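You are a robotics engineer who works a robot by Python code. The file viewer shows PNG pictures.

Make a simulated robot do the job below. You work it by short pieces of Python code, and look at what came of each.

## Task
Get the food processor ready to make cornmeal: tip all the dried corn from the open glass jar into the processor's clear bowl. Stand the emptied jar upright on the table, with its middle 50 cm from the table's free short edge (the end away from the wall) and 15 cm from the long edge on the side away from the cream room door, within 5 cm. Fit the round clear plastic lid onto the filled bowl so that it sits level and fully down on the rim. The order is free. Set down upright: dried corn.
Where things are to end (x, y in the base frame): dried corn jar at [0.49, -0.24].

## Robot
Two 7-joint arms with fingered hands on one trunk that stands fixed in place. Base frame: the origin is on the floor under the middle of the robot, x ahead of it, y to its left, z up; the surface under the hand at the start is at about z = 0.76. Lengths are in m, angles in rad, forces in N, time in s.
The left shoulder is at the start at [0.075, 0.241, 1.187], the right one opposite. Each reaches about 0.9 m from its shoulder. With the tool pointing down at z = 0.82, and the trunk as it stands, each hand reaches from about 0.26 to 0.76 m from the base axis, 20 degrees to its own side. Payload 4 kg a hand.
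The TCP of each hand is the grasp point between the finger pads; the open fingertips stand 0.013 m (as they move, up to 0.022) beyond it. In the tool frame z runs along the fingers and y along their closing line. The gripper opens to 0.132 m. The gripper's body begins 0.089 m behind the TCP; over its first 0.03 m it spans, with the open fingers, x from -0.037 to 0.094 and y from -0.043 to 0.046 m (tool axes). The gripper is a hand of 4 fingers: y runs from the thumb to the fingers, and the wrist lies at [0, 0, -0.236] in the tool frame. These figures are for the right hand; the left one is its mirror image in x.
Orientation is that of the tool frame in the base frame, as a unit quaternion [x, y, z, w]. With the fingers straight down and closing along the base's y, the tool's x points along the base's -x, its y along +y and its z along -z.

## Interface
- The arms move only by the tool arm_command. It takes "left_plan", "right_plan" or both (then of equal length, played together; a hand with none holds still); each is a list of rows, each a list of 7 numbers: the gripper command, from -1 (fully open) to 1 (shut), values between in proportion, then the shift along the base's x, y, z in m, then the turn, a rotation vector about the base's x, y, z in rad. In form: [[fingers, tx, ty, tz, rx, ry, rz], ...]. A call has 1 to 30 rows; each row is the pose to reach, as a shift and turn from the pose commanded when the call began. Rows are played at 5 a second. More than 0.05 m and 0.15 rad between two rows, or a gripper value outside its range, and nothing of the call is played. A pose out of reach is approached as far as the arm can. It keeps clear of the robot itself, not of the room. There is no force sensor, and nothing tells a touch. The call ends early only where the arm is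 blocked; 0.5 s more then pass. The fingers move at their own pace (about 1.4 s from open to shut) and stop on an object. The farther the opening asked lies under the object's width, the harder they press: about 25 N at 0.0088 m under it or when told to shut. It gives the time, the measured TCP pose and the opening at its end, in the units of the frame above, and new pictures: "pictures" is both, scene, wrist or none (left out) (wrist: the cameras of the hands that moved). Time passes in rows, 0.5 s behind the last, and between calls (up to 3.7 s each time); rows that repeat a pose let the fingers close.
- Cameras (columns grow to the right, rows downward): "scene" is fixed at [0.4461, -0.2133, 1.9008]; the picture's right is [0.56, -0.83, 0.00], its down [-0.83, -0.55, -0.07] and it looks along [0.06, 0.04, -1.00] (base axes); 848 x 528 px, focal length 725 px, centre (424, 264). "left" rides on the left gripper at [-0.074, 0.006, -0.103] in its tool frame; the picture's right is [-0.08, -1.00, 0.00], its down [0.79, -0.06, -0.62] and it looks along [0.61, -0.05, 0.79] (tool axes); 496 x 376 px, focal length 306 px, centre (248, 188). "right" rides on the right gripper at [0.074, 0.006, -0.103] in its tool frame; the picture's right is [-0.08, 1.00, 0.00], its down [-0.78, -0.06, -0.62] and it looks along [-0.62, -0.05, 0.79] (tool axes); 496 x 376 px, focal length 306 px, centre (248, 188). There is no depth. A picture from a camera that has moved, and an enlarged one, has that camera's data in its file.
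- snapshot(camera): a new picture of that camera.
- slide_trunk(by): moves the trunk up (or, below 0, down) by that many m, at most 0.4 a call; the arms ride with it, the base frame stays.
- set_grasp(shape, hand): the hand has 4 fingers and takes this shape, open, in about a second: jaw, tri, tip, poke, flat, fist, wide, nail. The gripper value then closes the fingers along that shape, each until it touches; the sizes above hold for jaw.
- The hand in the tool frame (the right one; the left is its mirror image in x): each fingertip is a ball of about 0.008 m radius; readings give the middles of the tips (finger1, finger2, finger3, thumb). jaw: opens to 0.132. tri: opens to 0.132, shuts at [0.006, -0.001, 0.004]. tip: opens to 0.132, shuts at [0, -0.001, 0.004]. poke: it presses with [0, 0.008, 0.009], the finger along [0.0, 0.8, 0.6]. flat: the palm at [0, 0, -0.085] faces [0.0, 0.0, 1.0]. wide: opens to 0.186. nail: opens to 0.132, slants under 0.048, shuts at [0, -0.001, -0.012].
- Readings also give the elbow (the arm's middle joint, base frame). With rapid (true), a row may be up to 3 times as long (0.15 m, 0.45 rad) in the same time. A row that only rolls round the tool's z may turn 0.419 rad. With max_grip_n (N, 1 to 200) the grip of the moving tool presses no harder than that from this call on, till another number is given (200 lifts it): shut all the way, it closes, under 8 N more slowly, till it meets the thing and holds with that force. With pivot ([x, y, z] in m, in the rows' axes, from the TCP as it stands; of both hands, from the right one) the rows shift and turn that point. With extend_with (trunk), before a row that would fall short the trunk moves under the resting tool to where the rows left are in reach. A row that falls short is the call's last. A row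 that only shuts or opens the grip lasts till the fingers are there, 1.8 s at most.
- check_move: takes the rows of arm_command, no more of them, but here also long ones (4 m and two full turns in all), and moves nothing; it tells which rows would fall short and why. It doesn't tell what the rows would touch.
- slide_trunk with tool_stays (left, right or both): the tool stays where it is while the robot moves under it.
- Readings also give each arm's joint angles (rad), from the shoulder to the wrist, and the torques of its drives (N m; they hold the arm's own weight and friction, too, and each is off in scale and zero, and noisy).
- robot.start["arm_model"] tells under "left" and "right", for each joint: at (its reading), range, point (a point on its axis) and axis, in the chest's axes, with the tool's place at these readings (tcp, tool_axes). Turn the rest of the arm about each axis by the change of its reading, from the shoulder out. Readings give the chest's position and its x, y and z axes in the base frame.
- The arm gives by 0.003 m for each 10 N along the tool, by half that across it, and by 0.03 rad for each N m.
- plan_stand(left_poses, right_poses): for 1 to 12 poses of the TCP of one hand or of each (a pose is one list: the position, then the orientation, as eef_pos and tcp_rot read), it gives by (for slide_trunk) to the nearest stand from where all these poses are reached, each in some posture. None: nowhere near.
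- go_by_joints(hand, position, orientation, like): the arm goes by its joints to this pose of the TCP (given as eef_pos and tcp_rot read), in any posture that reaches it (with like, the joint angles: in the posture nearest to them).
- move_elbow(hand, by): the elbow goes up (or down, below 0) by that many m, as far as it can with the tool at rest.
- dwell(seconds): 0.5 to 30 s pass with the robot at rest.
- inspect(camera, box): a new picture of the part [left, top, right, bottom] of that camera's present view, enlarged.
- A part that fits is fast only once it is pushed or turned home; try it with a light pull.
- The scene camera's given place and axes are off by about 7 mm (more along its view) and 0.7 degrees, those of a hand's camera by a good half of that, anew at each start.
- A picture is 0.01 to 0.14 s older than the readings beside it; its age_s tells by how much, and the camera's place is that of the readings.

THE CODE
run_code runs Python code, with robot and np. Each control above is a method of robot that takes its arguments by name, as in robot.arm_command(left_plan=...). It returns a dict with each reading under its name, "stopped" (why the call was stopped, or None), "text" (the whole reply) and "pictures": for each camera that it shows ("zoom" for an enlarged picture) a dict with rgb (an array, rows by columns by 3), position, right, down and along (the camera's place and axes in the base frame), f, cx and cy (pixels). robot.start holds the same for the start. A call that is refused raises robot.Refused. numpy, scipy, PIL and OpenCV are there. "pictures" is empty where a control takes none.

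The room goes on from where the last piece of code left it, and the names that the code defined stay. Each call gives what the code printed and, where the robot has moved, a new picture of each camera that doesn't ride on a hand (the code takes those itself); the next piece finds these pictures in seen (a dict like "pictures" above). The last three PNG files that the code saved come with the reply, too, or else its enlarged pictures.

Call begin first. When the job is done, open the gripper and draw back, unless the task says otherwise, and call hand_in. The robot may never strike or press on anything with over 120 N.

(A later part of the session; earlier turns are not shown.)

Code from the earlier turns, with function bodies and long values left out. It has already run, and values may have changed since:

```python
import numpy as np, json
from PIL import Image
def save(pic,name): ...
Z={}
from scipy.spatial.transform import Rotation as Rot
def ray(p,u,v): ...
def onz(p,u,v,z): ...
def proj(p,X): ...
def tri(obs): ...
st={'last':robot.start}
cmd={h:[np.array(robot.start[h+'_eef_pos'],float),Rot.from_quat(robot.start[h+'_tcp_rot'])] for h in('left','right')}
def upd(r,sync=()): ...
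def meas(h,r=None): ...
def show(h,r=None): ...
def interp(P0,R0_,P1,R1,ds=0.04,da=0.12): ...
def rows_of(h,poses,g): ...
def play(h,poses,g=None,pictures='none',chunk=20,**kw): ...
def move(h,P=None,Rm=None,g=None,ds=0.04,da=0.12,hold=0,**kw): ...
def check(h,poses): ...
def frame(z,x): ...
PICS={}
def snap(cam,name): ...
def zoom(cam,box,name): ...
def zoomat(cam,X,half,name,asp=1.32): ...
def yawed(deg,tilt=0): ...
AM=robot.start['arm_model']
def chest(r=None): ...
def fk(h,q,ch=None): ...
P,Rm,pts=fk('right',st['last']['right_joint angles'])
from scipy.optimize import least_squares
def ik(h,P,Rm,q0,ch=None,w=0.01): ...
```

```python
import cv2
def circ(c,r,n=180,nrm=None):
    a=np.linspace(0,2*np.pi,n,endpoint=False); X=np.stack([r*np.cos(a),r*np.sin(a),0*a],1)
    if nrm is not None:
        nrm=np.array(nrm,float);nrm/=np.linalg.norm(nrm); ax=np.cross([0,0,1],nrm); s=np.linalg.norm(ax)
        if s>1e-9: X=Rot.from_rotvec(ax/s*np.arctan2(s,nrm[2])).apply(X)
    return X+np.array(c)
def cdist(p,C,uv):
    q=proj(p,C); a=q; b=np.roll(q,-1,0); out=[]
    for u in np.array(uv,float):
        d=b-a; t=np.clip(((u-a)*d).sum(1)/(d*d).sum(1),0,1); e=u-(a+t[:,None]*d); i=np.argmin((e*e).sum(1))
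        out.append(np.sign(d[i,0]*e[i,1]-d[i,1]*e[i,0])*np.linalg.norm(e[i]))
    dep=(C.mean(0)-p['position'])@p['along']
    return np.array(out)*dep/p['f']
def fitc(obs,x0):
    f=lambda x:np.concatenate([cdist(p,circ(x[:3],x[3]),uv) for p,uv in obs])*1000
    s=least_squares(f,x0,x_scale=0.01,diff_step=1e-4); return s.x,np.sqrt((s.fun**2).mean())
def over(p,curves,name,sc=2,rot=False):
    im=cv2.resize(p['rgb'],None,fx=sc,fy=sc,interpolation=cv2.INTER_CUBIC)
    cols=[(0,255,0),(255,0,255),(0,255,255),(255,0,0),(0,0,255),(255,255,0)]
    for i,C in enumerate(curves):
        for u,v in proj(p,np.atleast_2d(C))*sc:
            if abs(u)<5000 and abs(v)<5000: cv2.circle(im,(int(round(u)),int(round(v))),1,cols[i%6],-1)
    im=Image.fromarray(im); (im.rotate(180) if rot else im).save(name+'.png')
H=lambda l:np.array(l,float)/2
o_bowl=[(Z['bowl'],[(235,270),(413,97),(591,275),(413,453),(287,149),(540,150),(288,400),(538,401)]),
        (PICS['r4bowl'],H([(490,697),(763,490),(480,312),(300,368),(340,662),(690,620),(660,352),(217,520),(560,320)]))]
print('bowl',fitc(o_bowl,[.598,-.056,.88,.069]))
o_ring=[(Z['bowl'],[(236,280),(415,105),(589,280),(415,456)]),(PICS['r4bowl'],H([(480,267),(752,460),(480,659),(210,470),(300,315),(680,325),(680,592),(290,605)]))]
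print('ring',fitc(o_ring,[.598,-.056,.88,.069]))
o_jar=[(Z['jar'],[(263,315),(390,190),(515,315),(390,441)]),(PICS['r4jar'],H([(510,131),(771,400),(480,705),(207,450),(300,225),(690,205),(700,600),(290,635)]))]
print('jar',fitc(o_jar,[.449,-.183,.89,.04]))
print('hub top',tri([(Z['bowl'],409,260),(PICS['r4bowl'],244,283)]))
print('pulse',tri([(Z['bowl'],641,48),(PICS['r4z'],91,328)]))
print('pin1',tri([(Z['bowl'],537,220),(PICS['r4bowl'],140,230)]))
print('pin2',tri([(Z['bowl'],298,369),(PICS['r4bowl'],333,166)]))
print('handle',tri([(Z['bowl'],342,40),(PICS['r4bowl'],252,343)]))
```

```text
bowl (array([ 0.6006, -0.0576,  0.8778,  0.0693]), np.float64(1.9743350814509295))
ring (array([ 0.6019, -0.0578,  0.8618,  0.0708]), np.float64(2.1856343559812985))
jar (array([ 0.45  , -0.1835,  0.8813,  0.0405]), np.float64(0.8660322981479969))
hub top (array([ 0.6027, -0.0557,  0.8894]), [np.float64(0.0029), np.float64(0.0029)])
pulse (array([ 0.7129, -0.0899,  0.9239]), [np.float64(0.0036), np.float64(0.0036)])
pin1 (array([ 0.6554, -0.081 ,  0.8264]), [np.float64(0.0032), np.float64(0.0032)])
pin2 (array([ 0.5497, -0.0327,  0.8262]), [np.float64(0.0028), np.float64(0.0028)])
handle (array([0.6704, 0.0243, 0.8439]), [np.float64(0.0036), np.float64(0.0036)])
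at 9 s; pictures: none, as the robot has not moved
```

```python
def side(h,yaw,roll=0,pitch=0):
    a=np.radians(yaw); z=np.array([np.cos(a),np.sin(a),0])
    R_=frame(z,[0,0,1] if h=='right' else [0,0,-1])
    lft=np.array([-z[1],z[0],0])
    R_=Rot.from_rotvec(lft*np.radians(pitch))*R_
    return Rot.from_rotvec(-z*np.radians(roll))*R_
JAR=np.array([.45,-.1835,.82]); BOWL=np.array([.6006,-.0576,.878])
rng=np.random.default_rng(0)
def pourpose(h,yaw,roll):
    a=np.radians(yaw); t=np.array([-np.sin(a),np.cos(a),0]); th=np.radians(roll)
    ax=t*np.sin(th)+np.array([0,0,1])*np.cos(th); lo=t*np.cos(th)-np.array([0,0,1])*np.sin(th)
    lip=BOWL-0.04*t+[0,0,0.02+max(0,0.1*np.cos(th))]
    return lip-0.06*ax-0.04*lo,side(h,yaw,roll)
for h,yaws in(('left',(-45,-30,-60)),('right',(0,-20,-35))):
  rg=np.array(AM[h]['range'])
  for yaw in yaws:
    best=[]
    for k in range(8):
        q=rng.uniform(rg[:,0],rg[:,1]); q,e=ik(h,JAR,side(h,yaw),q,w=0.001)
        if e>0.003: continue
        qs=[q];es=[e]
        for roll in(0,30,60,90,120,150):
            q,e=ik(h,*pourpose(h,yaw,roll),q); qs.append(q); es.append(e)
        if max(es)<0.003: best.append((qs[0].round(2),qs[-1].round(2),fk(h,qs[0])[2][3].round(2),fk(h,qs[-1])[2][3].round(2)))
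    print(h,yaw,len(best))
    for b in best[:4]: print('   ',*b)
```

```text
left -45 4
    [ 0.38  0.2   1.85  1.65 -1.31  0.49  0.08] [0.38 0.21 2.45 1.93 0.32 0.42 1.09] [0.18 0.28 0.86] [0.19 0.29 0.87]
    [ 0.81  0.21  1.34  1.65 -1.11  0.91  0.32] [ 0.55  0.36  2.23  1.93 -0.09  0.39  1.7 ] [0.29 0.28 0.92] [0.24 0.34 0.9 ]
    [ 0.62  0.23  1.56  1.65 -1.2   0.73  0.21] [0.46 0.29 2.34 1.93 0.12 0.4  1.4 ] [0.25 0.29 0.89] [0.21 0.32 0.88]
    [ 1.11  0.08  0.96  1.65 -0.91  1.2   0.53] [ 0.79  0.49  1.92  1.93 -0.5   0.48  2.34] [0.36 0.24 0.99] [0.29 0.38 0.95]
left -30 3
    [ 0.8   0.06  1.26  1.58  2.16 -1.27 -2.9 ] [ 0.44  0.18  2.24  1.92  2.61 -0.63 -1.25] [0.29 0.23 0.92] [0.21 0.28 0.87]
    [ 0.56  0.1   1.54  1.58 -1.17  1.04  0.11] [ 0.27  0.01  2.45  1.92 -0.32  0.52  1.44] [0.23 0.25 0.88] [0.16 0.23 0.85]
    [ 0.62  0.1   1.47  1.58  2.02 -1.1  -3.  ] [ 0.44  0.18  2.24  1.92  2.61 -0.63 -1.25] [0.24 0.25 0.89] [0.21 0.28 0.87]
left -60 4
    [ 1.53 -0.29  0.36  1.62 -0.74  1.43  1.15] [ 1.01  0.61  1.75  1.84 -0.95  0.17  3.  ] [0.39 0.13 1.11] [0.31 0.41 1.01]
    [ 0.9   0.29  1.33  1.62  1.81 -0.62 -2.54] [ 0.88  0.58  1.92  1.84  2.86 -0.09 -0.9 ] [0.31 0.31 0.95] [0.3  0.41 0.98]
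    [ 0.34  0.23  2.05  1.62  0.84 -0.04 -2.09] [0.42 0.24 2.57 1.84 1.2  0.54 0.32] [0.17 0.29 0.86] [0.21 0.31 0.87]
    [ 0.34  0.23  2.05  1.62 -2.2   0.04  0.95] [ 1.    0.61  1.75  1.84 -0.95  0.17  3.  ] [0.17 0.29 0.86] [0.31 0.41 1.01]
right 0 5
    [ 0.75  0.79  1.22  2.05 -1.12  1.65  0.41] [ 1.65  0.38  0.86  2.07 -0.27  1.79 -2.  ] [ 0.23 -0.46  0.97] [ 0.4  -0.35  1.16]
    [ 0.57  0.82  1.43  2.05 -1.19  1.53  0.36] [ 1.48  0.49  1.06  2.07 -0.4   1.72 -2.19] [ 0.19 -0.47  0.96] [ 0.38 -0.38  1.11]
    [ 0.98  0.69  0.93  2.05 -0.99  1.84  0.52] [ 1.87  0.14  0.59  2.07 -0.01  1.83 -1.65] [ 0.28 -0.44  0.99] [ 0.42 -0.27  1.23]
    [-0.12  0.66  2.29  2.05 -1.46  0.97  0.21] [ 0.92  0.59  1.69  2.07 -0.69  1.44 -2.64] [ 0.03 -0.43  0.9 ] [ 0.3  -0.4   0.98]
right -20 0
right -35 0
at 9 s; pictures: none, as the robot has not moved
```

```python
def gbj(h,P,Rm,like=None):
    kw={} if like is None else {'like':[float(x) for x in like]}
    r=robot.go_by_joints(hand=h,position=[float(x) for x in P],orientation=[float(x) for x in Rm.as_quat()],**kw)
    upd(r); cmd[h]=[np.array(P,float),Rm]; show(h)
    if np.linalg.norm(meas(h)[0]-cmd[h][0])>0.01: print(r['text']); upd(r,[h])
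    return r
P=np.array([0.46,0.08,1.02]); Rl=side('left',-45)
q,e=ik('left',P,Rl,[0.62,0.23,1.56,1.65,-1.2,0.73,0.21]); print(q,e,fk('left',q)[2][3])
gbj('left',P,Rl,q)
snap('left','l1'); zoomat('left',BOWL-[0,0,.03],85,'l1z')
```

```text
[ 0.901   1.1622  1.697   2.4795 -0.8321  0.5619  0.219 ] 8.540902637267639e-06 [0.1966 0.5455 1.0749]
left t 13.1 pos [0.4608 0.081  1.0203] err [0.0008 0.001  0.0003] roterr [ 0.0005  0.0013 -0.0008] w 0.132 stopped None
   q [0.983, 1.171, 1.616, 2.482, -0.85, 0.583, 0.26] tau [8.55, 5.25, 5.34, 3.29, -0.74, 0.03, 0.09] elbow [0.1994, 0.543, 1.0822]
at 13 s; pictures: scene, l1.png, l1z.png
```

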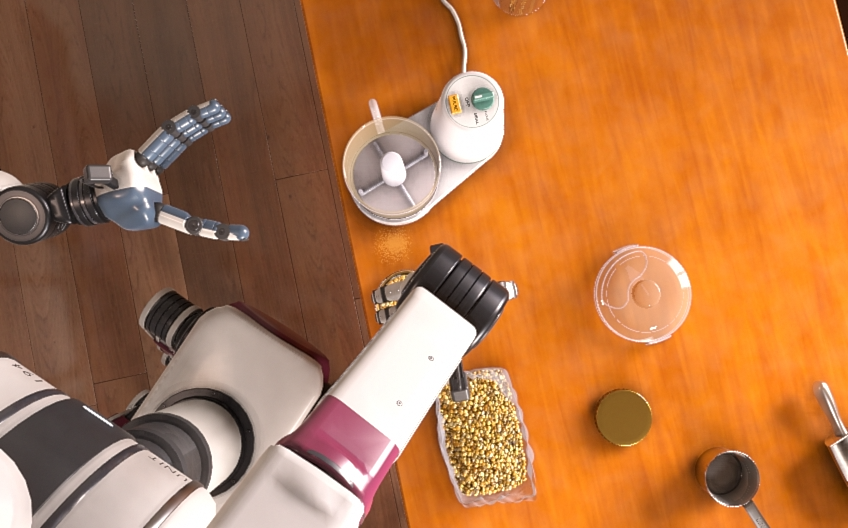

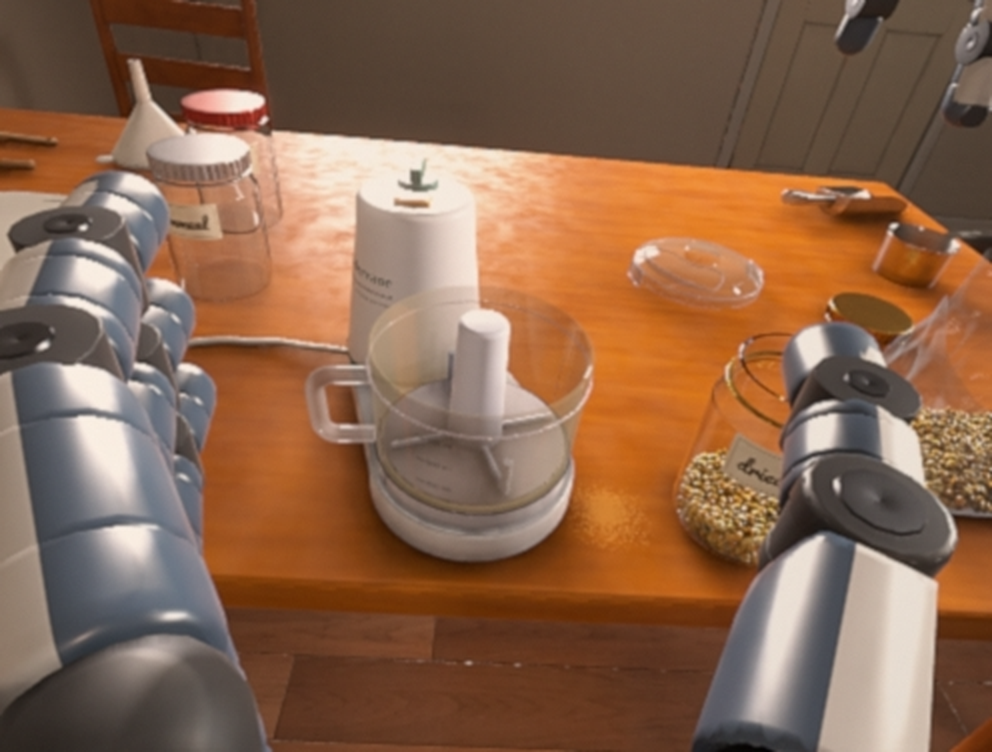

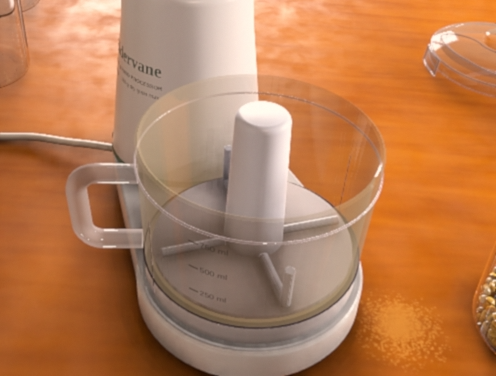

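```python
move('left',[0.475,0.065,0.90],side('left',-45,0,-15))
snap('left','l2'); zoomat('left',BOWL-[0,0,.03],100,'l2z')
move('left',[0.36,-0.05,0.90],side('left',-55,0,-15))
snap('left','l3')
```

```text
left t 14.4 pos [0.476  0.0654 0.9001] err [0.001  0.0004 0.0001] roterr [-0.0046 -0.0036 -0.0041] w 0.132 stopped None
   q [0.67, 0.883, 1.607, 1.937, -1.852, 0.806, 0.981] tau [8.77, 5.53, 4.12, 3.74, -0.39, 0.62, -0.11] elbow [0.2066, 0.4876, 0.9874]
left t 15.9 pos [ 0.3596 -0.0489  0.9009] err [-0.0004  0.0011  0.0009] roterr [-0.0037 -0.0016  0.0006] w 0.132 stopped None
   q [0.553, 0.703, 1.524, 2.056, -1.838, 0.728, 0.688] tau [7.21, 3.33, 2.3, 4.79, -0.63, 0.46, -0.06] elbow [0.2031, 0.4405, 0.9337]
at 16 s; pictures: scene, l2.png, l2z.png, l3.png
```

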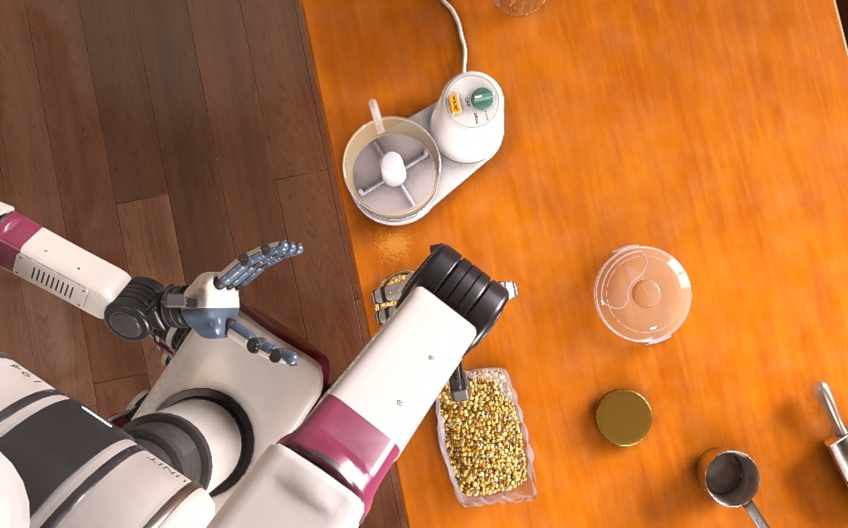

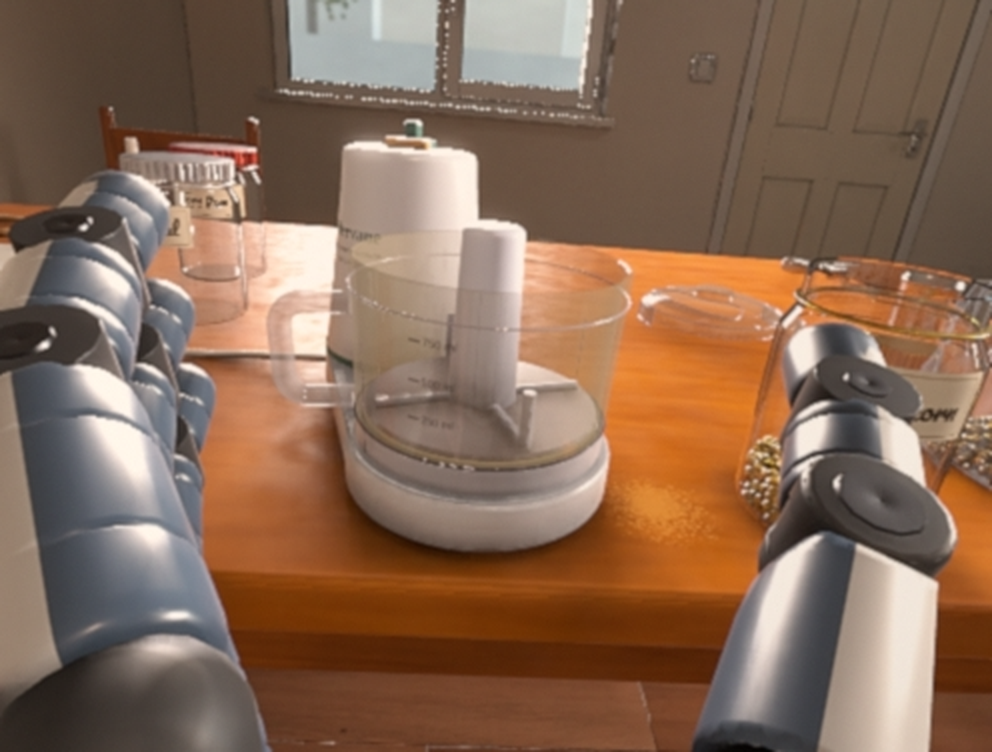

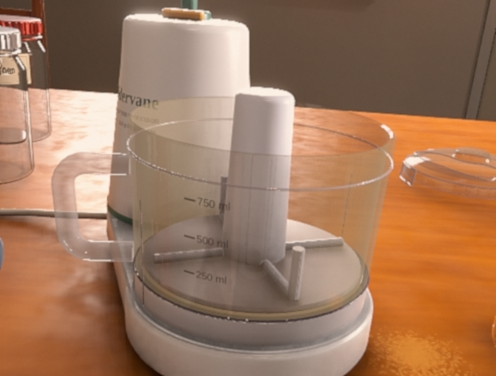

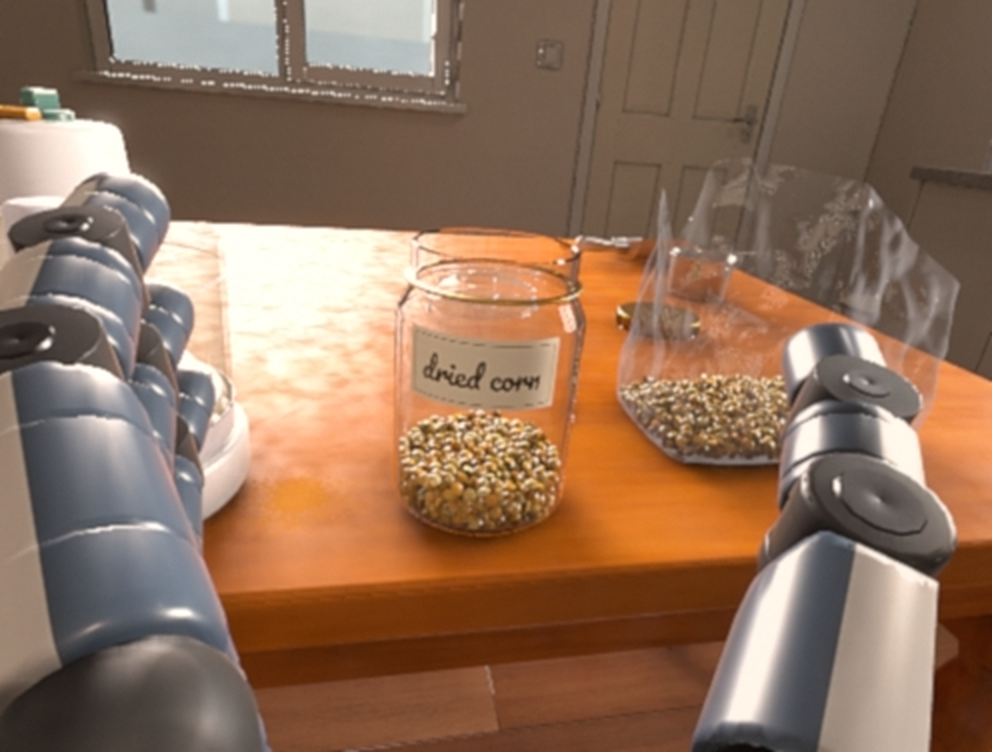

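```python
zoom('left',[170,100,320,280],'l3z')
for n in('l3z','l2z','l1z'):
    Image.fromarray(PICS[n]['rgb']).resize((992,752),Image.LANCZOS).save(n+'.png')
```

```text
at 16 s; pictures: l3z.png, l2z.png, l1z.png
```

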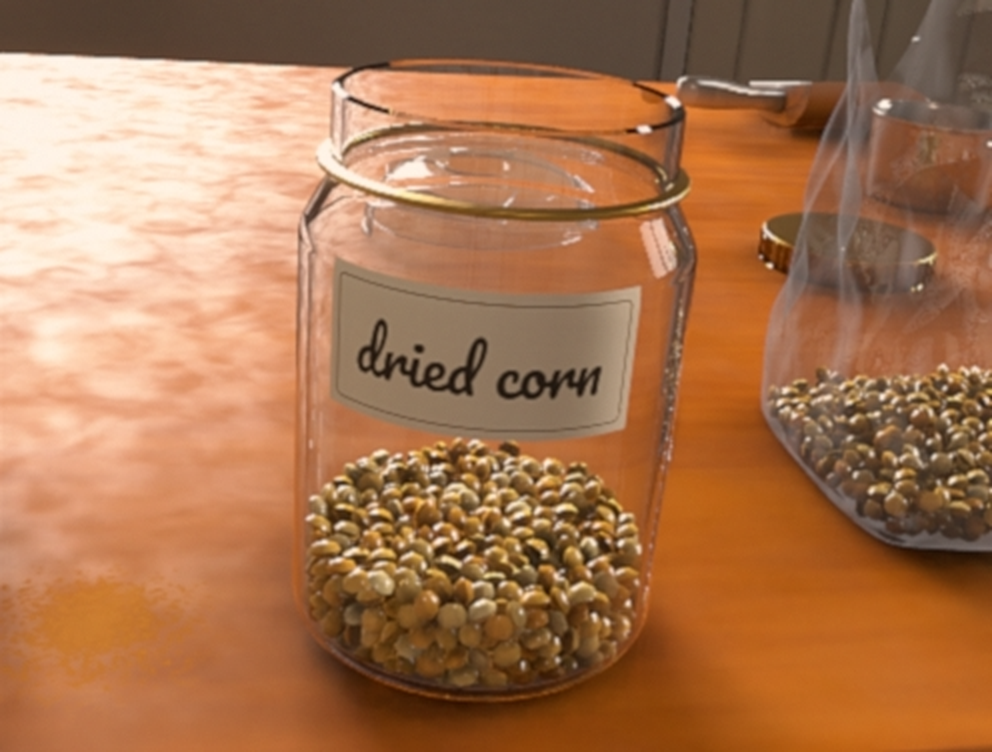

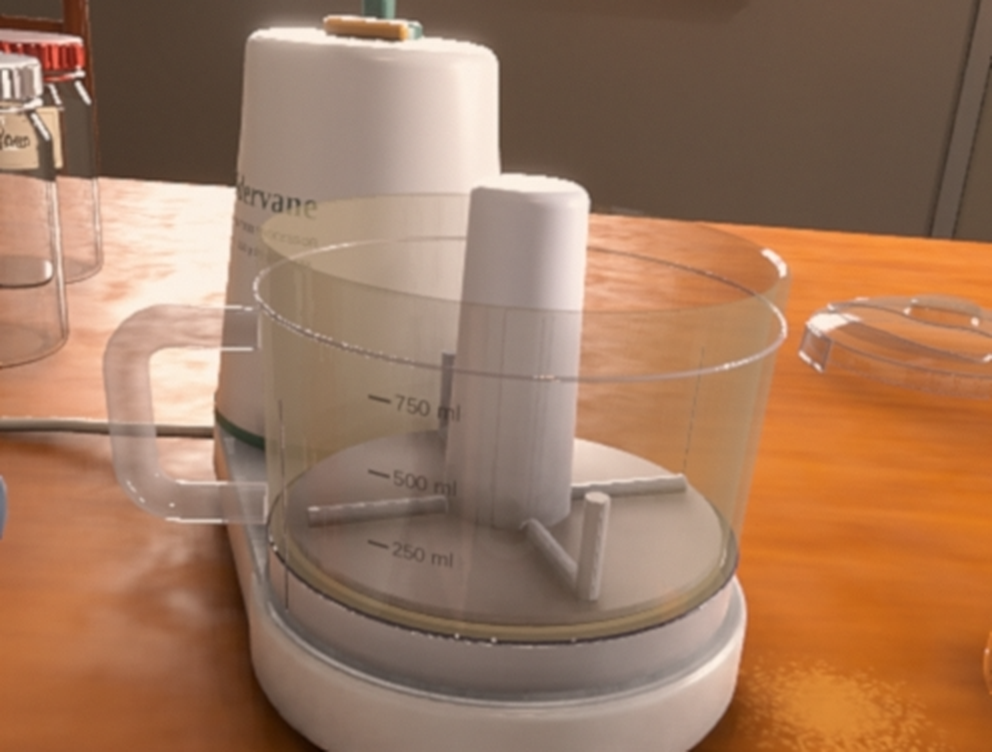

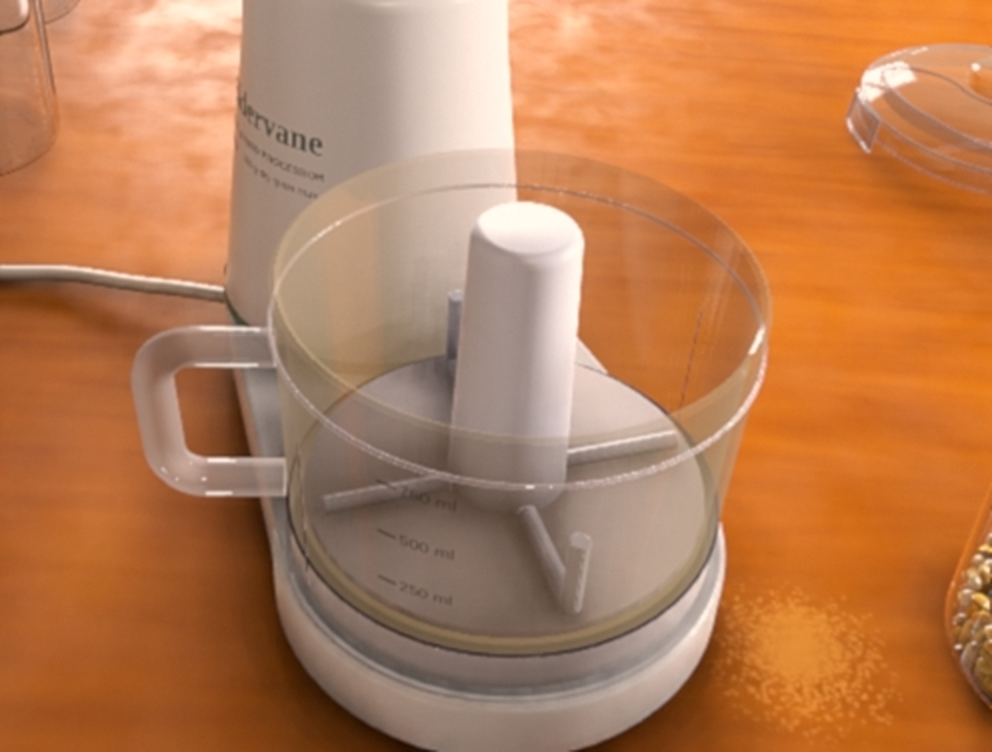

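```python
CAL={c:np.zeros(6) for c in('scene','left','right')}
def camof(n): return {'l':'left','r':'right'}.get(n[0],'scene')
PICS['sbowl']=Z['bowl'];PICS['sjar']=Z['jar'];PICS['slid']=Z['lid']
def cor(n,cal=None):
    p=PICS[n]; c=(cal or CAL)[camof(n)]
    M=np.stack([p['right'],p['down'],p['along']],1); M2=M@Rot.from_rotvec(c[3:]).as_matrix()
    q=dict(p); q['position']=p['position']+M@c[:3]; q['right'],q['down'],q['along']=M2.T; return q
PT={'hub':([.6,-.056,.889],[('sbowl',409,260),('r4bowl',244,283),('l1z',263.5,113),('l2z',265,92)]),
'pin1':([.655,-.081,.826],[('sbowl',537,220),('r4bowl',140,230),('l1z',228,147),('l2z',224.5,178)]),
'pin2':([.55,-.033,.826],[('sbowl',298,369),('r4bowl',333,166),('l1z',290.5,270),('l2z',298.5,249)]),
'tipA':([.63,0,.81],[('sbowl',349,192),('l1z',163,252),('l2z',155,258)]),
'tipB':([.57,-.11,.81],[('r4bowl',192,94),('l1z',338,219),('l2z',342,242)]),
'pulse':([.713,-.09,.924],[('sbowl',641,48),('r4z',91,328),('l2z',185,10),('l1',206,101)]),
}
CI={'rim':([.6,-.057,.878,.069],[('sbowl',o_bowl[0][1]),('r4bowl',o_bowl[1][1][:-1]),('l1z',H([(500,148),(773,305),(520,439),(273,275),(340,183),(680,196),(350,390),(700,401)])),('l2z',H([(440,194),(600,214),(789,272),(520,312),(350,283),(700,309),(262,232)]))]),
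'ring':([.6,-.057,.862,.0705],[('r4bowl',o_ring[1][1]),('l1z',H([(490,185),(766,345),(530,487),(272,325),(340,218),(670,222),(350,442),(690,450)])),('l2z',H([(420,238),(620,253),(786,325),(540,377),(350,349),(710,367),(255,290)]))]),
'mouth':([.45,-.1835,.881,.0405],[('sjar',o_jar[0][1]),('r4jar',o_jar[1][1]),('l3z',H([(332,85),(400,60),(520,61),(640,82),(686,110),(630,134),(500,130),(390,113)]))]),
'lidring':([.665,-.478,.785,.058],[('s3z',[(262,270),(424,109),(586,270),(424,432)]),('r3z',[(250,112),(150,124),(97,163),(340,130),(393,177)])]),
}
def bundle():
    x0=np.concatenate([CAL[c] for c in CAL]+[np.array(v[0],float) for v in PT.values()]+[np.array(v[0],float) for v in CI.values()])
    sg={'scene':np.array([.006,.006,.012,.01,.01,.01]),'left':np.array([.003,.003,.005,.006,.006,.006]),'right':np.array([.003,.003,.005,.006,.006,.006])}
    def un(x):
        cal={c:x[6*i:6*i+6] for i,c in enumerate(CAL)}; k=18; pt={};ci={}
        for n in PT: pt[n]=x[k:k+3];k+=3
        for n in CI: ci[n]=x[k:k+4];k+=4
        return cal,pt,ci
    def f(x,verb=False):
        cal,pt,ci=un(x); out=[cal[c]/sg[c] for c in cal]; C={}
        g=lambda n:C.setdefault(n,None) or C.__setitem__(n,cor(n,cal)) or C[n]
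        for n in PT:
            for pn,u,v in PT[n][1]:
                p=g(pn); e=(proj(p,pt[n])-[u,v])*((pt[n]-p['position'])@p['along'])/p['f']/0.0008; out.append(e)
                if verb: print(n,pn,(e*.8).round(1))
        for n in CI:
            for pn,uv in CI[n][1]:
                e=cdist(g(pn),circ(ci[n][:3],ci[n][3],120),uv)/0.0012; out.append(e)
                if verb: print(n,pn,(e*1.2).round(1))
        return np.concatenate(out)
    def J(x):
        f0=f(x); return np.stack([(f(x+1e-5*np.eye(len(x))[i])-f0)/1e-5 for i in range(len(x))],1)
    s=least_squares(f,x0,jac=J,loss='soft_l1',f_scale=2,max_nfev=25); f(s.x,True)
    return un(s.x)
cal,pt,ci=bundle(); print(cal);print(pt);print(ci)
```

```text
hub sbowl [0.3 0.5]
hub r4bowl [0.1 0.7]
hub l1z [-0.1  0.3]
hub l2z [-0.   0.1]
pin1 sbowl [ 0.3 -0.2]
pin1 r4bowl [ 0.1 -0.1]
pin1 l1z [-0.2  0.8]
pin1 l2z [ 0.3 -0.6]
pin2 sbowl [ 0.2 -0.1]
pin2 r4bowl [ 0.3 -0.1]
pin2 l1z [-0.1 -0.1]
pin2 l2z [0.1 0.1]
tipA sbowl [-0.1  0.1]
tipA l1z [-0.1 -0.3]
tipA l2z [0.  0.2]
tipB r4bowl [ 0.1 -0.3]
tipB l1z [-0.  -0.1]
tipB l2z [-0.2 -0.1]
pulse sbowl [0.  0.5]
pulse r4z [ 0.4 -0.2]
pulse l2z [-0.7  1.2]
pulse l1 [ 0.2 -3.3]
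rim sbowl [-0.   0.2  0.9  2.3 -0.   0.4  0.7  1.8]
rim r4bowl [ 0.6  0.8 -1.1 -0.2 -2.1 -0.2 -1.7 -1.2]
rim l1z [ 0.3  0.2 -0.  -0.1  0.5 -1.2  0.2 -1.3]
rim l2z [ 0.4 -1.9 -0.5  0.4 -0.2 -0.3 -0.1]
ring r4bowl [-0.   0.  -0.1 -0.3  1.9 -0.7  0.9 -1.3]
ring l1z [-0.2 -0.3  0.4 -0.9  0.6  0.5  1.2 -0.7]
ring l2z [ 0.3  0.1 -0.1 -0.1  0.2 -0.7  0. ]
mouth sjar [-0.   0.3 -0.1 -0.8]
mouth r4jar [ 0.5 -0.2 -0.2  0.   0.6 -0.7  1.  -1. ]
mouth l3z [-0.1  0.3  0.6  0.5  0.1  0.8  0.1  0.1]
lidring s3z [-0.1 -0.2 -0.1 -0.4]
lidring r3z [-0.1  1.1  0.  -1.   0.7]
{'scene': array([-0.0005,  0.0005,  0.0203, -0.0017,  0.0012,  0.0123]), 'left': array([ 0.0012,  0.0005, -0.0039,  0.0028, -0.    , -0.0009]), 'right': array([ 0.0031,  0.0009,  0.0004, -0.0014,  0.0015, -0.0038])}
{'hub': array([ 0.5965, -0.0616,  0.9004]), 'pin1': array([ 0.6483, -0.0855,  0.8375]), 'pin2': array([ 0.5458, -0.0385,  0.8376]), 'tipA': array([ 0.6204, -0.0113,  0.8122]), 'tipB': array([ 0.5728, -0.1135,  0.8121]), 'pulse': array([ 0.7035, -0.0942,  0.9319])}
{'rim': array([ 0.596 , -0.062 ,  0.8854,  0.0674]), 'ring': array([ 0.5964, -0.062 ,  0.8717,  0.0688]), 'mouth': array([ 0.448 , -0.1844,  0.8932,  0.039 ]), 'lidring': array([ 0.6543, -0.4759,  0.7843,  0.058 ])}
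at 16 s; pictures: none, as the robot has not moved
```

```python
CAL.update(cal)
BOWL=ci['rim'][:3].copy(); JX=ci['mouth'][:2].copy()
p=cor('l3z')
def sil(p,u,v,c):
    o,d=ray(p,u,v); t=((c-o[:2])@d[:2])/(d[:2]@d[:2]); X=o+t*d; return np.linalg.norm(X[:2]-c).round(4),X[2].round(4)
for uv in [(298,230),(696,262),(295,420),(672,450),(294,600),(648,630),(332,120),(682,150),(317,160),(690,185)]: print(uv,sil(p,uv[0]/2,uv[1]/2,JX))
over(p,[circ([*JX,.76],.042),circ([*JX,.893],.039),circ([*JX,.86],.045),circ([*JX,.79],.042)],'o1')
over(cor('l2'),[circ([*BOWL[:2],.76],.076),circ(BOWL,.0675)],'o2')
print('bag',tri([(cor('l3'),332,96),(dict(cor('sjar'),f=725.3,cx=424,cy=264),438,385)]), tri([(cor('l3'),372,80),(dict(cor('sjar'),f=725.3,cx=424,cy=264),507,375)]))
```

```text
(298, 230) (np.float64(0.0457), np.float64(0.86))
(696, 262) (np.float64(0.0458), np.float64(0.8598))
(295, 420) (np.float64(0.0458), np.float64(0.8126))
(672, 450) (np.float64(0.0463), np.float64(0.8123))
(294, 600) (np.float64(0.0454), np.float64(0.7618))
(648, 630) (np.float64(0.0466), np.float64(0.7609))
(332, 120) (np.float64(0.0386), np.float64(0.8851))
(682, 150) (np.float64(0.0394), np.float64(0.8846))
(317, 160) (np.float64(0.0417), np.float64(0.8761))
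(690, 185) (np.float64(0.0421), np.float64(0.8771))
bag (array([ 0.3909, -0.2744,  0.9193]), [np.float64(0.0125), np.float64(0.0125)]) (array([ 0.413 , -0.3517,  0.934 ]), [np.float64(0.0272), np.float64(0.0272)])
at 16 s; pictures: o1.png, o2.png
```

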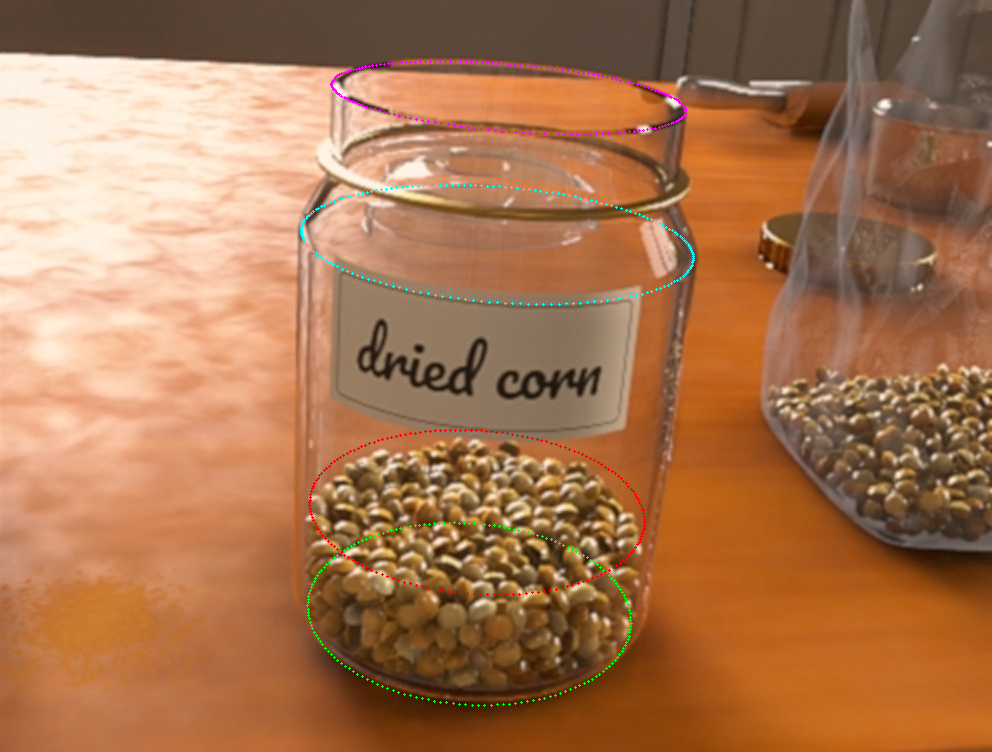

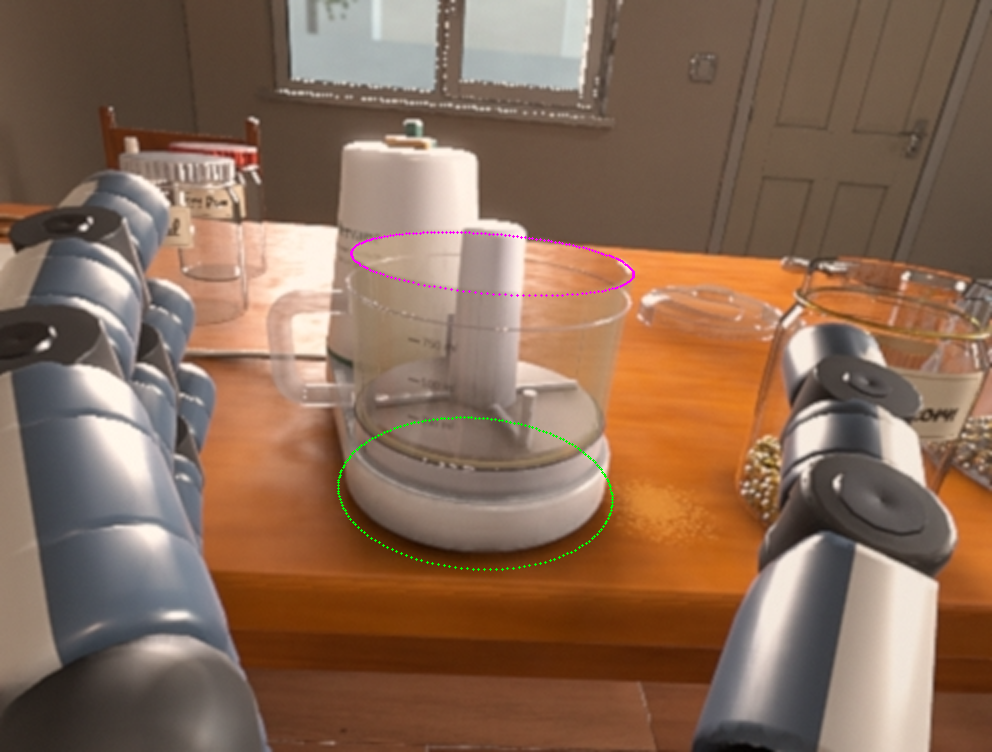

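```python
P=np.array([0.66,-0.33,1.07]); Rr=yawed(100,15)
ps=interp(*cmd['right'],np.array([0.56,-0.30,1.10]),yawed(60,5)); ps+=interp(*ps[-1],P,Rr)
r=check('right',ps)
if 'short' not in r['text'] or True: print({k:v for k,v in r.items() if k not in('text','pictures')})
```

```text
right hand would fall short: row 10 (row 10: joint 7 at its end (1 is at the shoulder); short by 0.006 m and 0.035 rad; another posture of the arm reaches the last pose; with extend_with the robot looks for a place from which the rows are in reach)
right fingertips at the last pose, as now bent (base frame): [[0.591, -0.362, 1.061], [0.587, -0.34, 1.067], [0.583, -0.318, 1.073], [0.734, -0.314, 1.068]]
{'stopped': None, 'right hand would fall short': 'row 10 (row 10: joint 7 at its end (1 is at the shoulder); short by 0.006 m and 0.035 rad; another posture of the arm reaches the last pose; with extend_with the robot looks for a place from which the rows are in reach)', 'right fingertips at the last pose, as now bent (base frame)': [[0.591, -0.362, 1.061], [0.587, -0.34, 1.067], [0.583, -0.318, 1.073], [0.734, -0.314, 1.068]]}
at 16 s; pictures: scene
```

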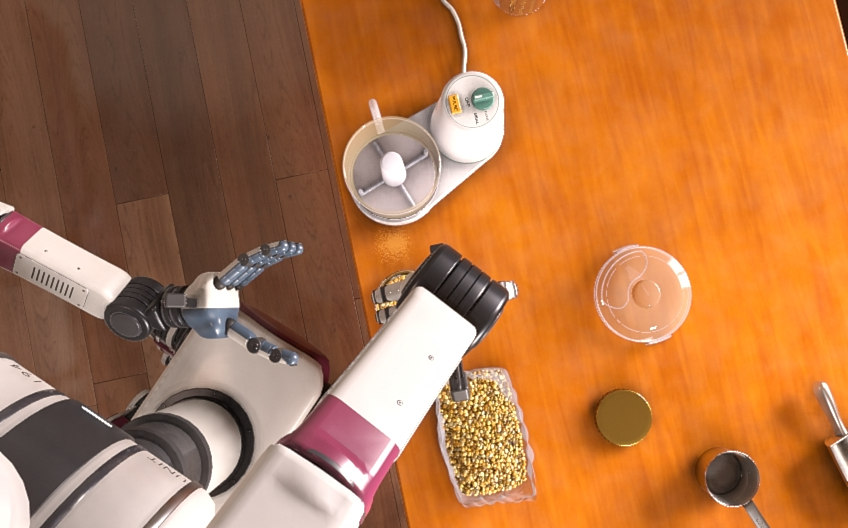

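```python
move('right',[0.56,-0.31,1.10],yawed(55,5))
move('right',[0.65,-0.32,1.07],yawed(85,15))
snap('right','r5')
N=np.array([np.sqrt(.5),-np.sqrt(.5),0]); T=np.array([np.sqrt(.5),np.sqrt(.5),0]); UP=np.array([0,0,1.])
GZ=0.818
G=np.array([*JX,GZ])+0.005*N
move('left',G-0.12*N+[0,0,.03],side('left',-45))
move('left',G-0.10*N,side('left',-45))
p=snap('left','l4')
over(cor('l4'),[circ([*JX,.76],.044),circ([*JX,.893],.039),circ([*JX,.86],.046)],'l4')
```

```text
right t 17.1 pos [ 0.5604 -0.3084  1.1028] err [0.0004 0.0016 0.0028] roterr [-0.0027  0.0002 -0.0014] w 0.1317 stopped None
   q [2.747, 0.138, -0.098, 1.599, 0.003, -1.002, -2.683] tau [15.04, -2.61, -0.83, -5.85, 0.27, -0.12, -0.13] elbow [0.261, -0.2912, 1.4719]
right t 19.2 pos [ 0.6507 -0.3178  1.0718] err [0.0007 0.0022 0.0018] roterr [-0.0034  0.0002  0.0002] w 0.1317 stopped None
   q [2.34, 0.513, 0.469, 1.086, -0.438, -1.281, -3.004] tau [18.7, -3.82, 2.98, -4.83, 0.42, -0.04, -0.09] elbow [0.3326, -0.3991, 1.3544]
left t 20.3 pos [ 0.3665 -0.103   0.8466] err [-0.0002  0.0001 -0.0014] roterr [ 0.0024  0.0021 -0.0027] w 0.132 stopped None
   q [0.396, 0.499, 1.632, 2.023, -1.272, 0.716, 0.04] tau [6.5, 1.08, 1.68, 6.31, -0.72, -0.03, -0.09] elbow [0.167, 0.3806, 0.8847]
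left t 20.9 pos [ 0.3801 -0.118   0.8187] err [-0.0007 -0.0008  0.0007] roterr [ 0.     0.    -0.004] w 0.132 stopped None
   q [0.398, 0.44, 1.641, 1.885, -1.361, 0.686, 0.155] tau [6.73, 0.23, 2.23, 6.04, -0.74, 0.09, -0.03] elbow [0.1758, 0.3576, 0.8764]
at 21 s; pictures: scene, r5.png, l4.png
```

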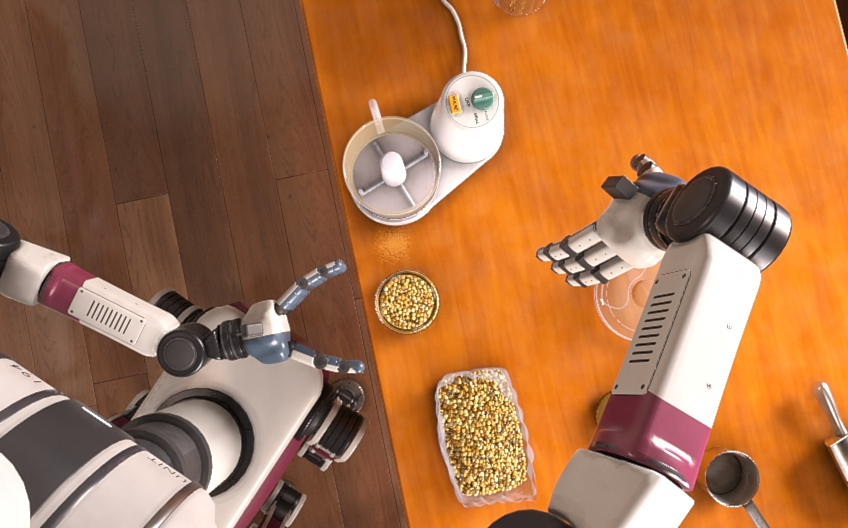

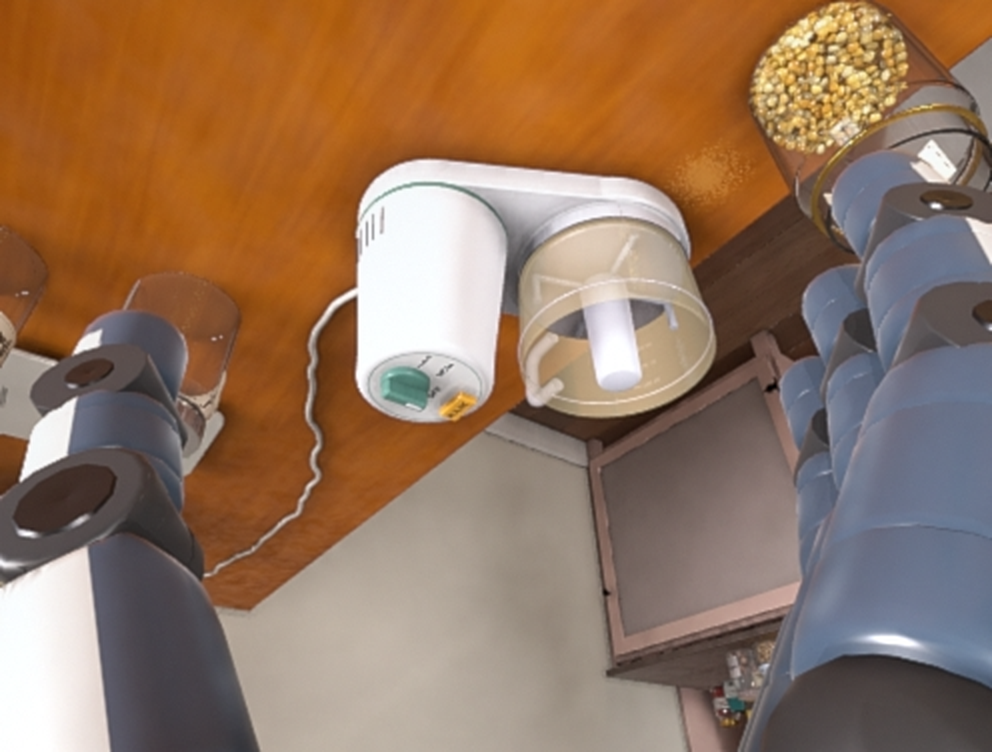

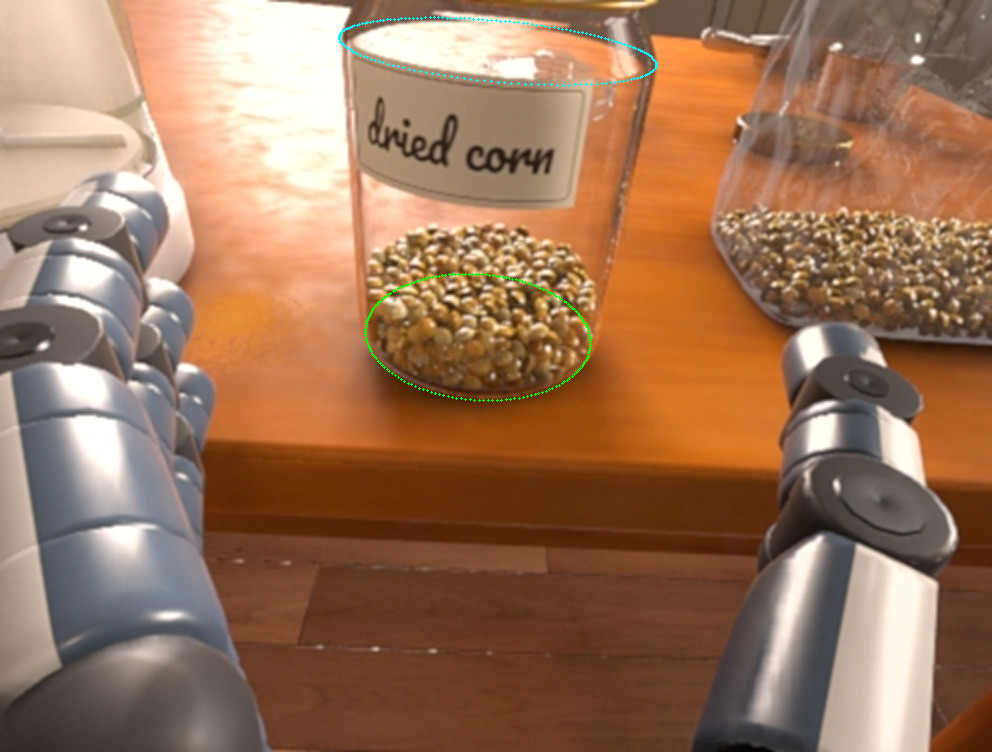

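```python
MH=0.893-GZ; JZ=-0.005; JY=0.0
prof=[(0,.039),(.008,.039),(.013,.041),(.016,.0425),(.02,.041),(.026,.0435),(.033,.046),(.045,.046),(.06,.046),(.08,.046),(.1,.046),(.133,.046)]
def jarpts():
    a=np.linspace(0,2*np.pi,72,endpoint=False)
    return np.concatenate([np.stack([np.full(72,-MH+d),JY+r*np.cos(a),JZ+r*np.sin(a)],1) for d,r in prof])
handpts=np.array([[x,y,z] for x in(-.035,0,.035) for y,z in[(.05,.015),(.066,.008),(.07,-.015),(.073,-.04),(.065,-.07),(.05,-.09),(.046,-.12)]]+[[x,y,z] for x in(-.096,-.06) for y in(-.015,.025) for z in(-.085,-.125)])
def clear(P,Rm,pts):
    X=Rm.apply(pts)+P; r=np.linalg.norm(X[:,:2]-BOWL[:2],axis=1)
    dw=np.hypot(np.maximum(np.abs(r-0.067)-0.002,0),np.maximum(X[:,2]-BOWL[2],0))
    dh=np.hypot(np.maximum(r-0.016,0),np.maximum(X[:,2]-0.901,0))
    dm=np.hypot(np.maximum(np.linalg.norm(X[:,:2]-[.712,-.112],axis=1)-0.056,0),np.maximum(X[:,2]-0.955,0))
    return dw.min(),dh.min(),dm.min()
def lippose(th,tl,zl,nl=0):
    Rm=side('left',-45,th); lip=np.array([*BOWL[:2],zl])+tl*T+nl*N
    return lip-Rm.apply([-MH,JY+.039,JZ]),Rm
for th in(50,60,70,80,90,100,110,120,130,140,150,160):
    for zl in np.arange(.875,1.05,.001):
        P,Rm=lippose(th,-.045,zl); a=clear(P,Rm,jarpts()); b=clear(P,Rm,handpts)
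        if min(a)>.008 and min(b)>.008 and all(min(clear(P+[0,0,d],Rm,jarpts())+clear(P+[0,0,d],Rm,handpts))>.008 for d in np.arange(0,.1,.005)): print(th,round(zl,3),np.round(a,3),np.round(b,3),P); break
```

```text
50 0.946 [0.024 0.05  0.077] [0.009 0.041 0.092] [ 0.5094 -0.1557  0.9277]
60 0.943 [0.031 0.051 0.076] [0.009 0.049 0.098] [ 0.508  -0.1571  0.9393]
70 0.936 [0.033 0.045 0.073] [0.009 0.057 0.103] [ 0.5085 -0.1566  0.947 ]
80 0.903 [0.009 0.029 0.069] [0.011 0.064 0.106] [ 0.5107 -0.1544  0.9284]
90 0.898 [0.008 0.029 0.065] [0.017 0.068 0.108] [ 0.5147 -0.1504  0.937 ]
100 0.894 [0.009 0.029 0.059] [0.02  0.067 0.109] [ 0.5203 -0.1448  0.9454]
110 0.891 [0.009 0.029 0.053] [0.018 0.067 0.109] [ 0.5273 -0.1378  0.9533]
120 0.888 [0.009 0.029 0.048] [0.014 0.066 0.108] [ 0.5356 -0.1295  0.9593]
130 0.884 [0.008 0.029 0.043] [0.013 0.065 0.106] [ 0.5448 -0.1203  0.9621]
140 0.88 [0.008 0.024 0.04 ] [0.014 0.065 0.103] [ 0.5548 -0.1103  0.9625]
150 0.875 [0.009 0.015 0.037] [0.012 0.061 0.099] [ 0.5651 -0.1     0.9595]
160 0.875 [0.012 0.012 0.033] [0.012 0.056 0.095] [ 0.5755 -0.0896  0.9588]
at 21 s; pictures: none, as the robot has not moved
```

```python
move('left',G,side('left',-45),ds=0.015)
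snap('left','l5a')
move('left',G,g=0.0-0.55,hold=2)
r=move('left',G,g=1,hold=5,max_grip_n=30)
print(r['left_fingertips'])
snap('left','l5'); zoom('scene',[300,220,500,380],'s5')
```

```text
left t 22.7 pos [ 0.451  -0.1884  0.8173] err [-0.0005 -0.0005 -0.0007] roterr [ 0.0005  0.0013 -0.0045] w 0.132 stopped None
   q [0.518, 0.215, 1.688, 1.627, -1.262, 0.614, 0.166] tau [8.6, -3.32, 2.77, 5.18, -0.64, 0.21, 0.02] elbow [0.2155, 0.2839, 0.8729]
left t 24.2 pos [ 0.4509 -0.1885  0.8171] err [-0.0006 -0.0006 -0.0009] roterr [ 0.0037  0.0015 -0.0014] w 0.0987 stopped None
   q [0.518, 0.215, 1.688, 1.627, -1.258, 0.614, 0.162] tau [8.86, -2.87, 2.93, 5.43, -0.66, 0.03, 0.01] elbow [0.2155, 0.2839, 0.8729]
left t 26.6 pos [ 0.4509 -0.1885  0.8171] err [-0.0006 -0.0006 -0.0009] roterr [ 0.0024  0.0021 -0.0027] w 0.0811 stopped None
   q [0.518, 0.215, 1.688, 1.627, -1.257, 0.616, 0.161] tau [8.96, -2.56, 2.52, 5.71, -0.65, -0.18, -0.06] elbow [0.2155, 0.2839, 0.8729]
[[-0.0227, 0.0491, 0.0048], [0.0002, 0.0487, 0.005], [0.0236, 0.048, 0.0051], [0.0001, -0.0509, 0.0035]]
at 27 s; pictures: scene, l5a.png, l5.png, s5.png
```

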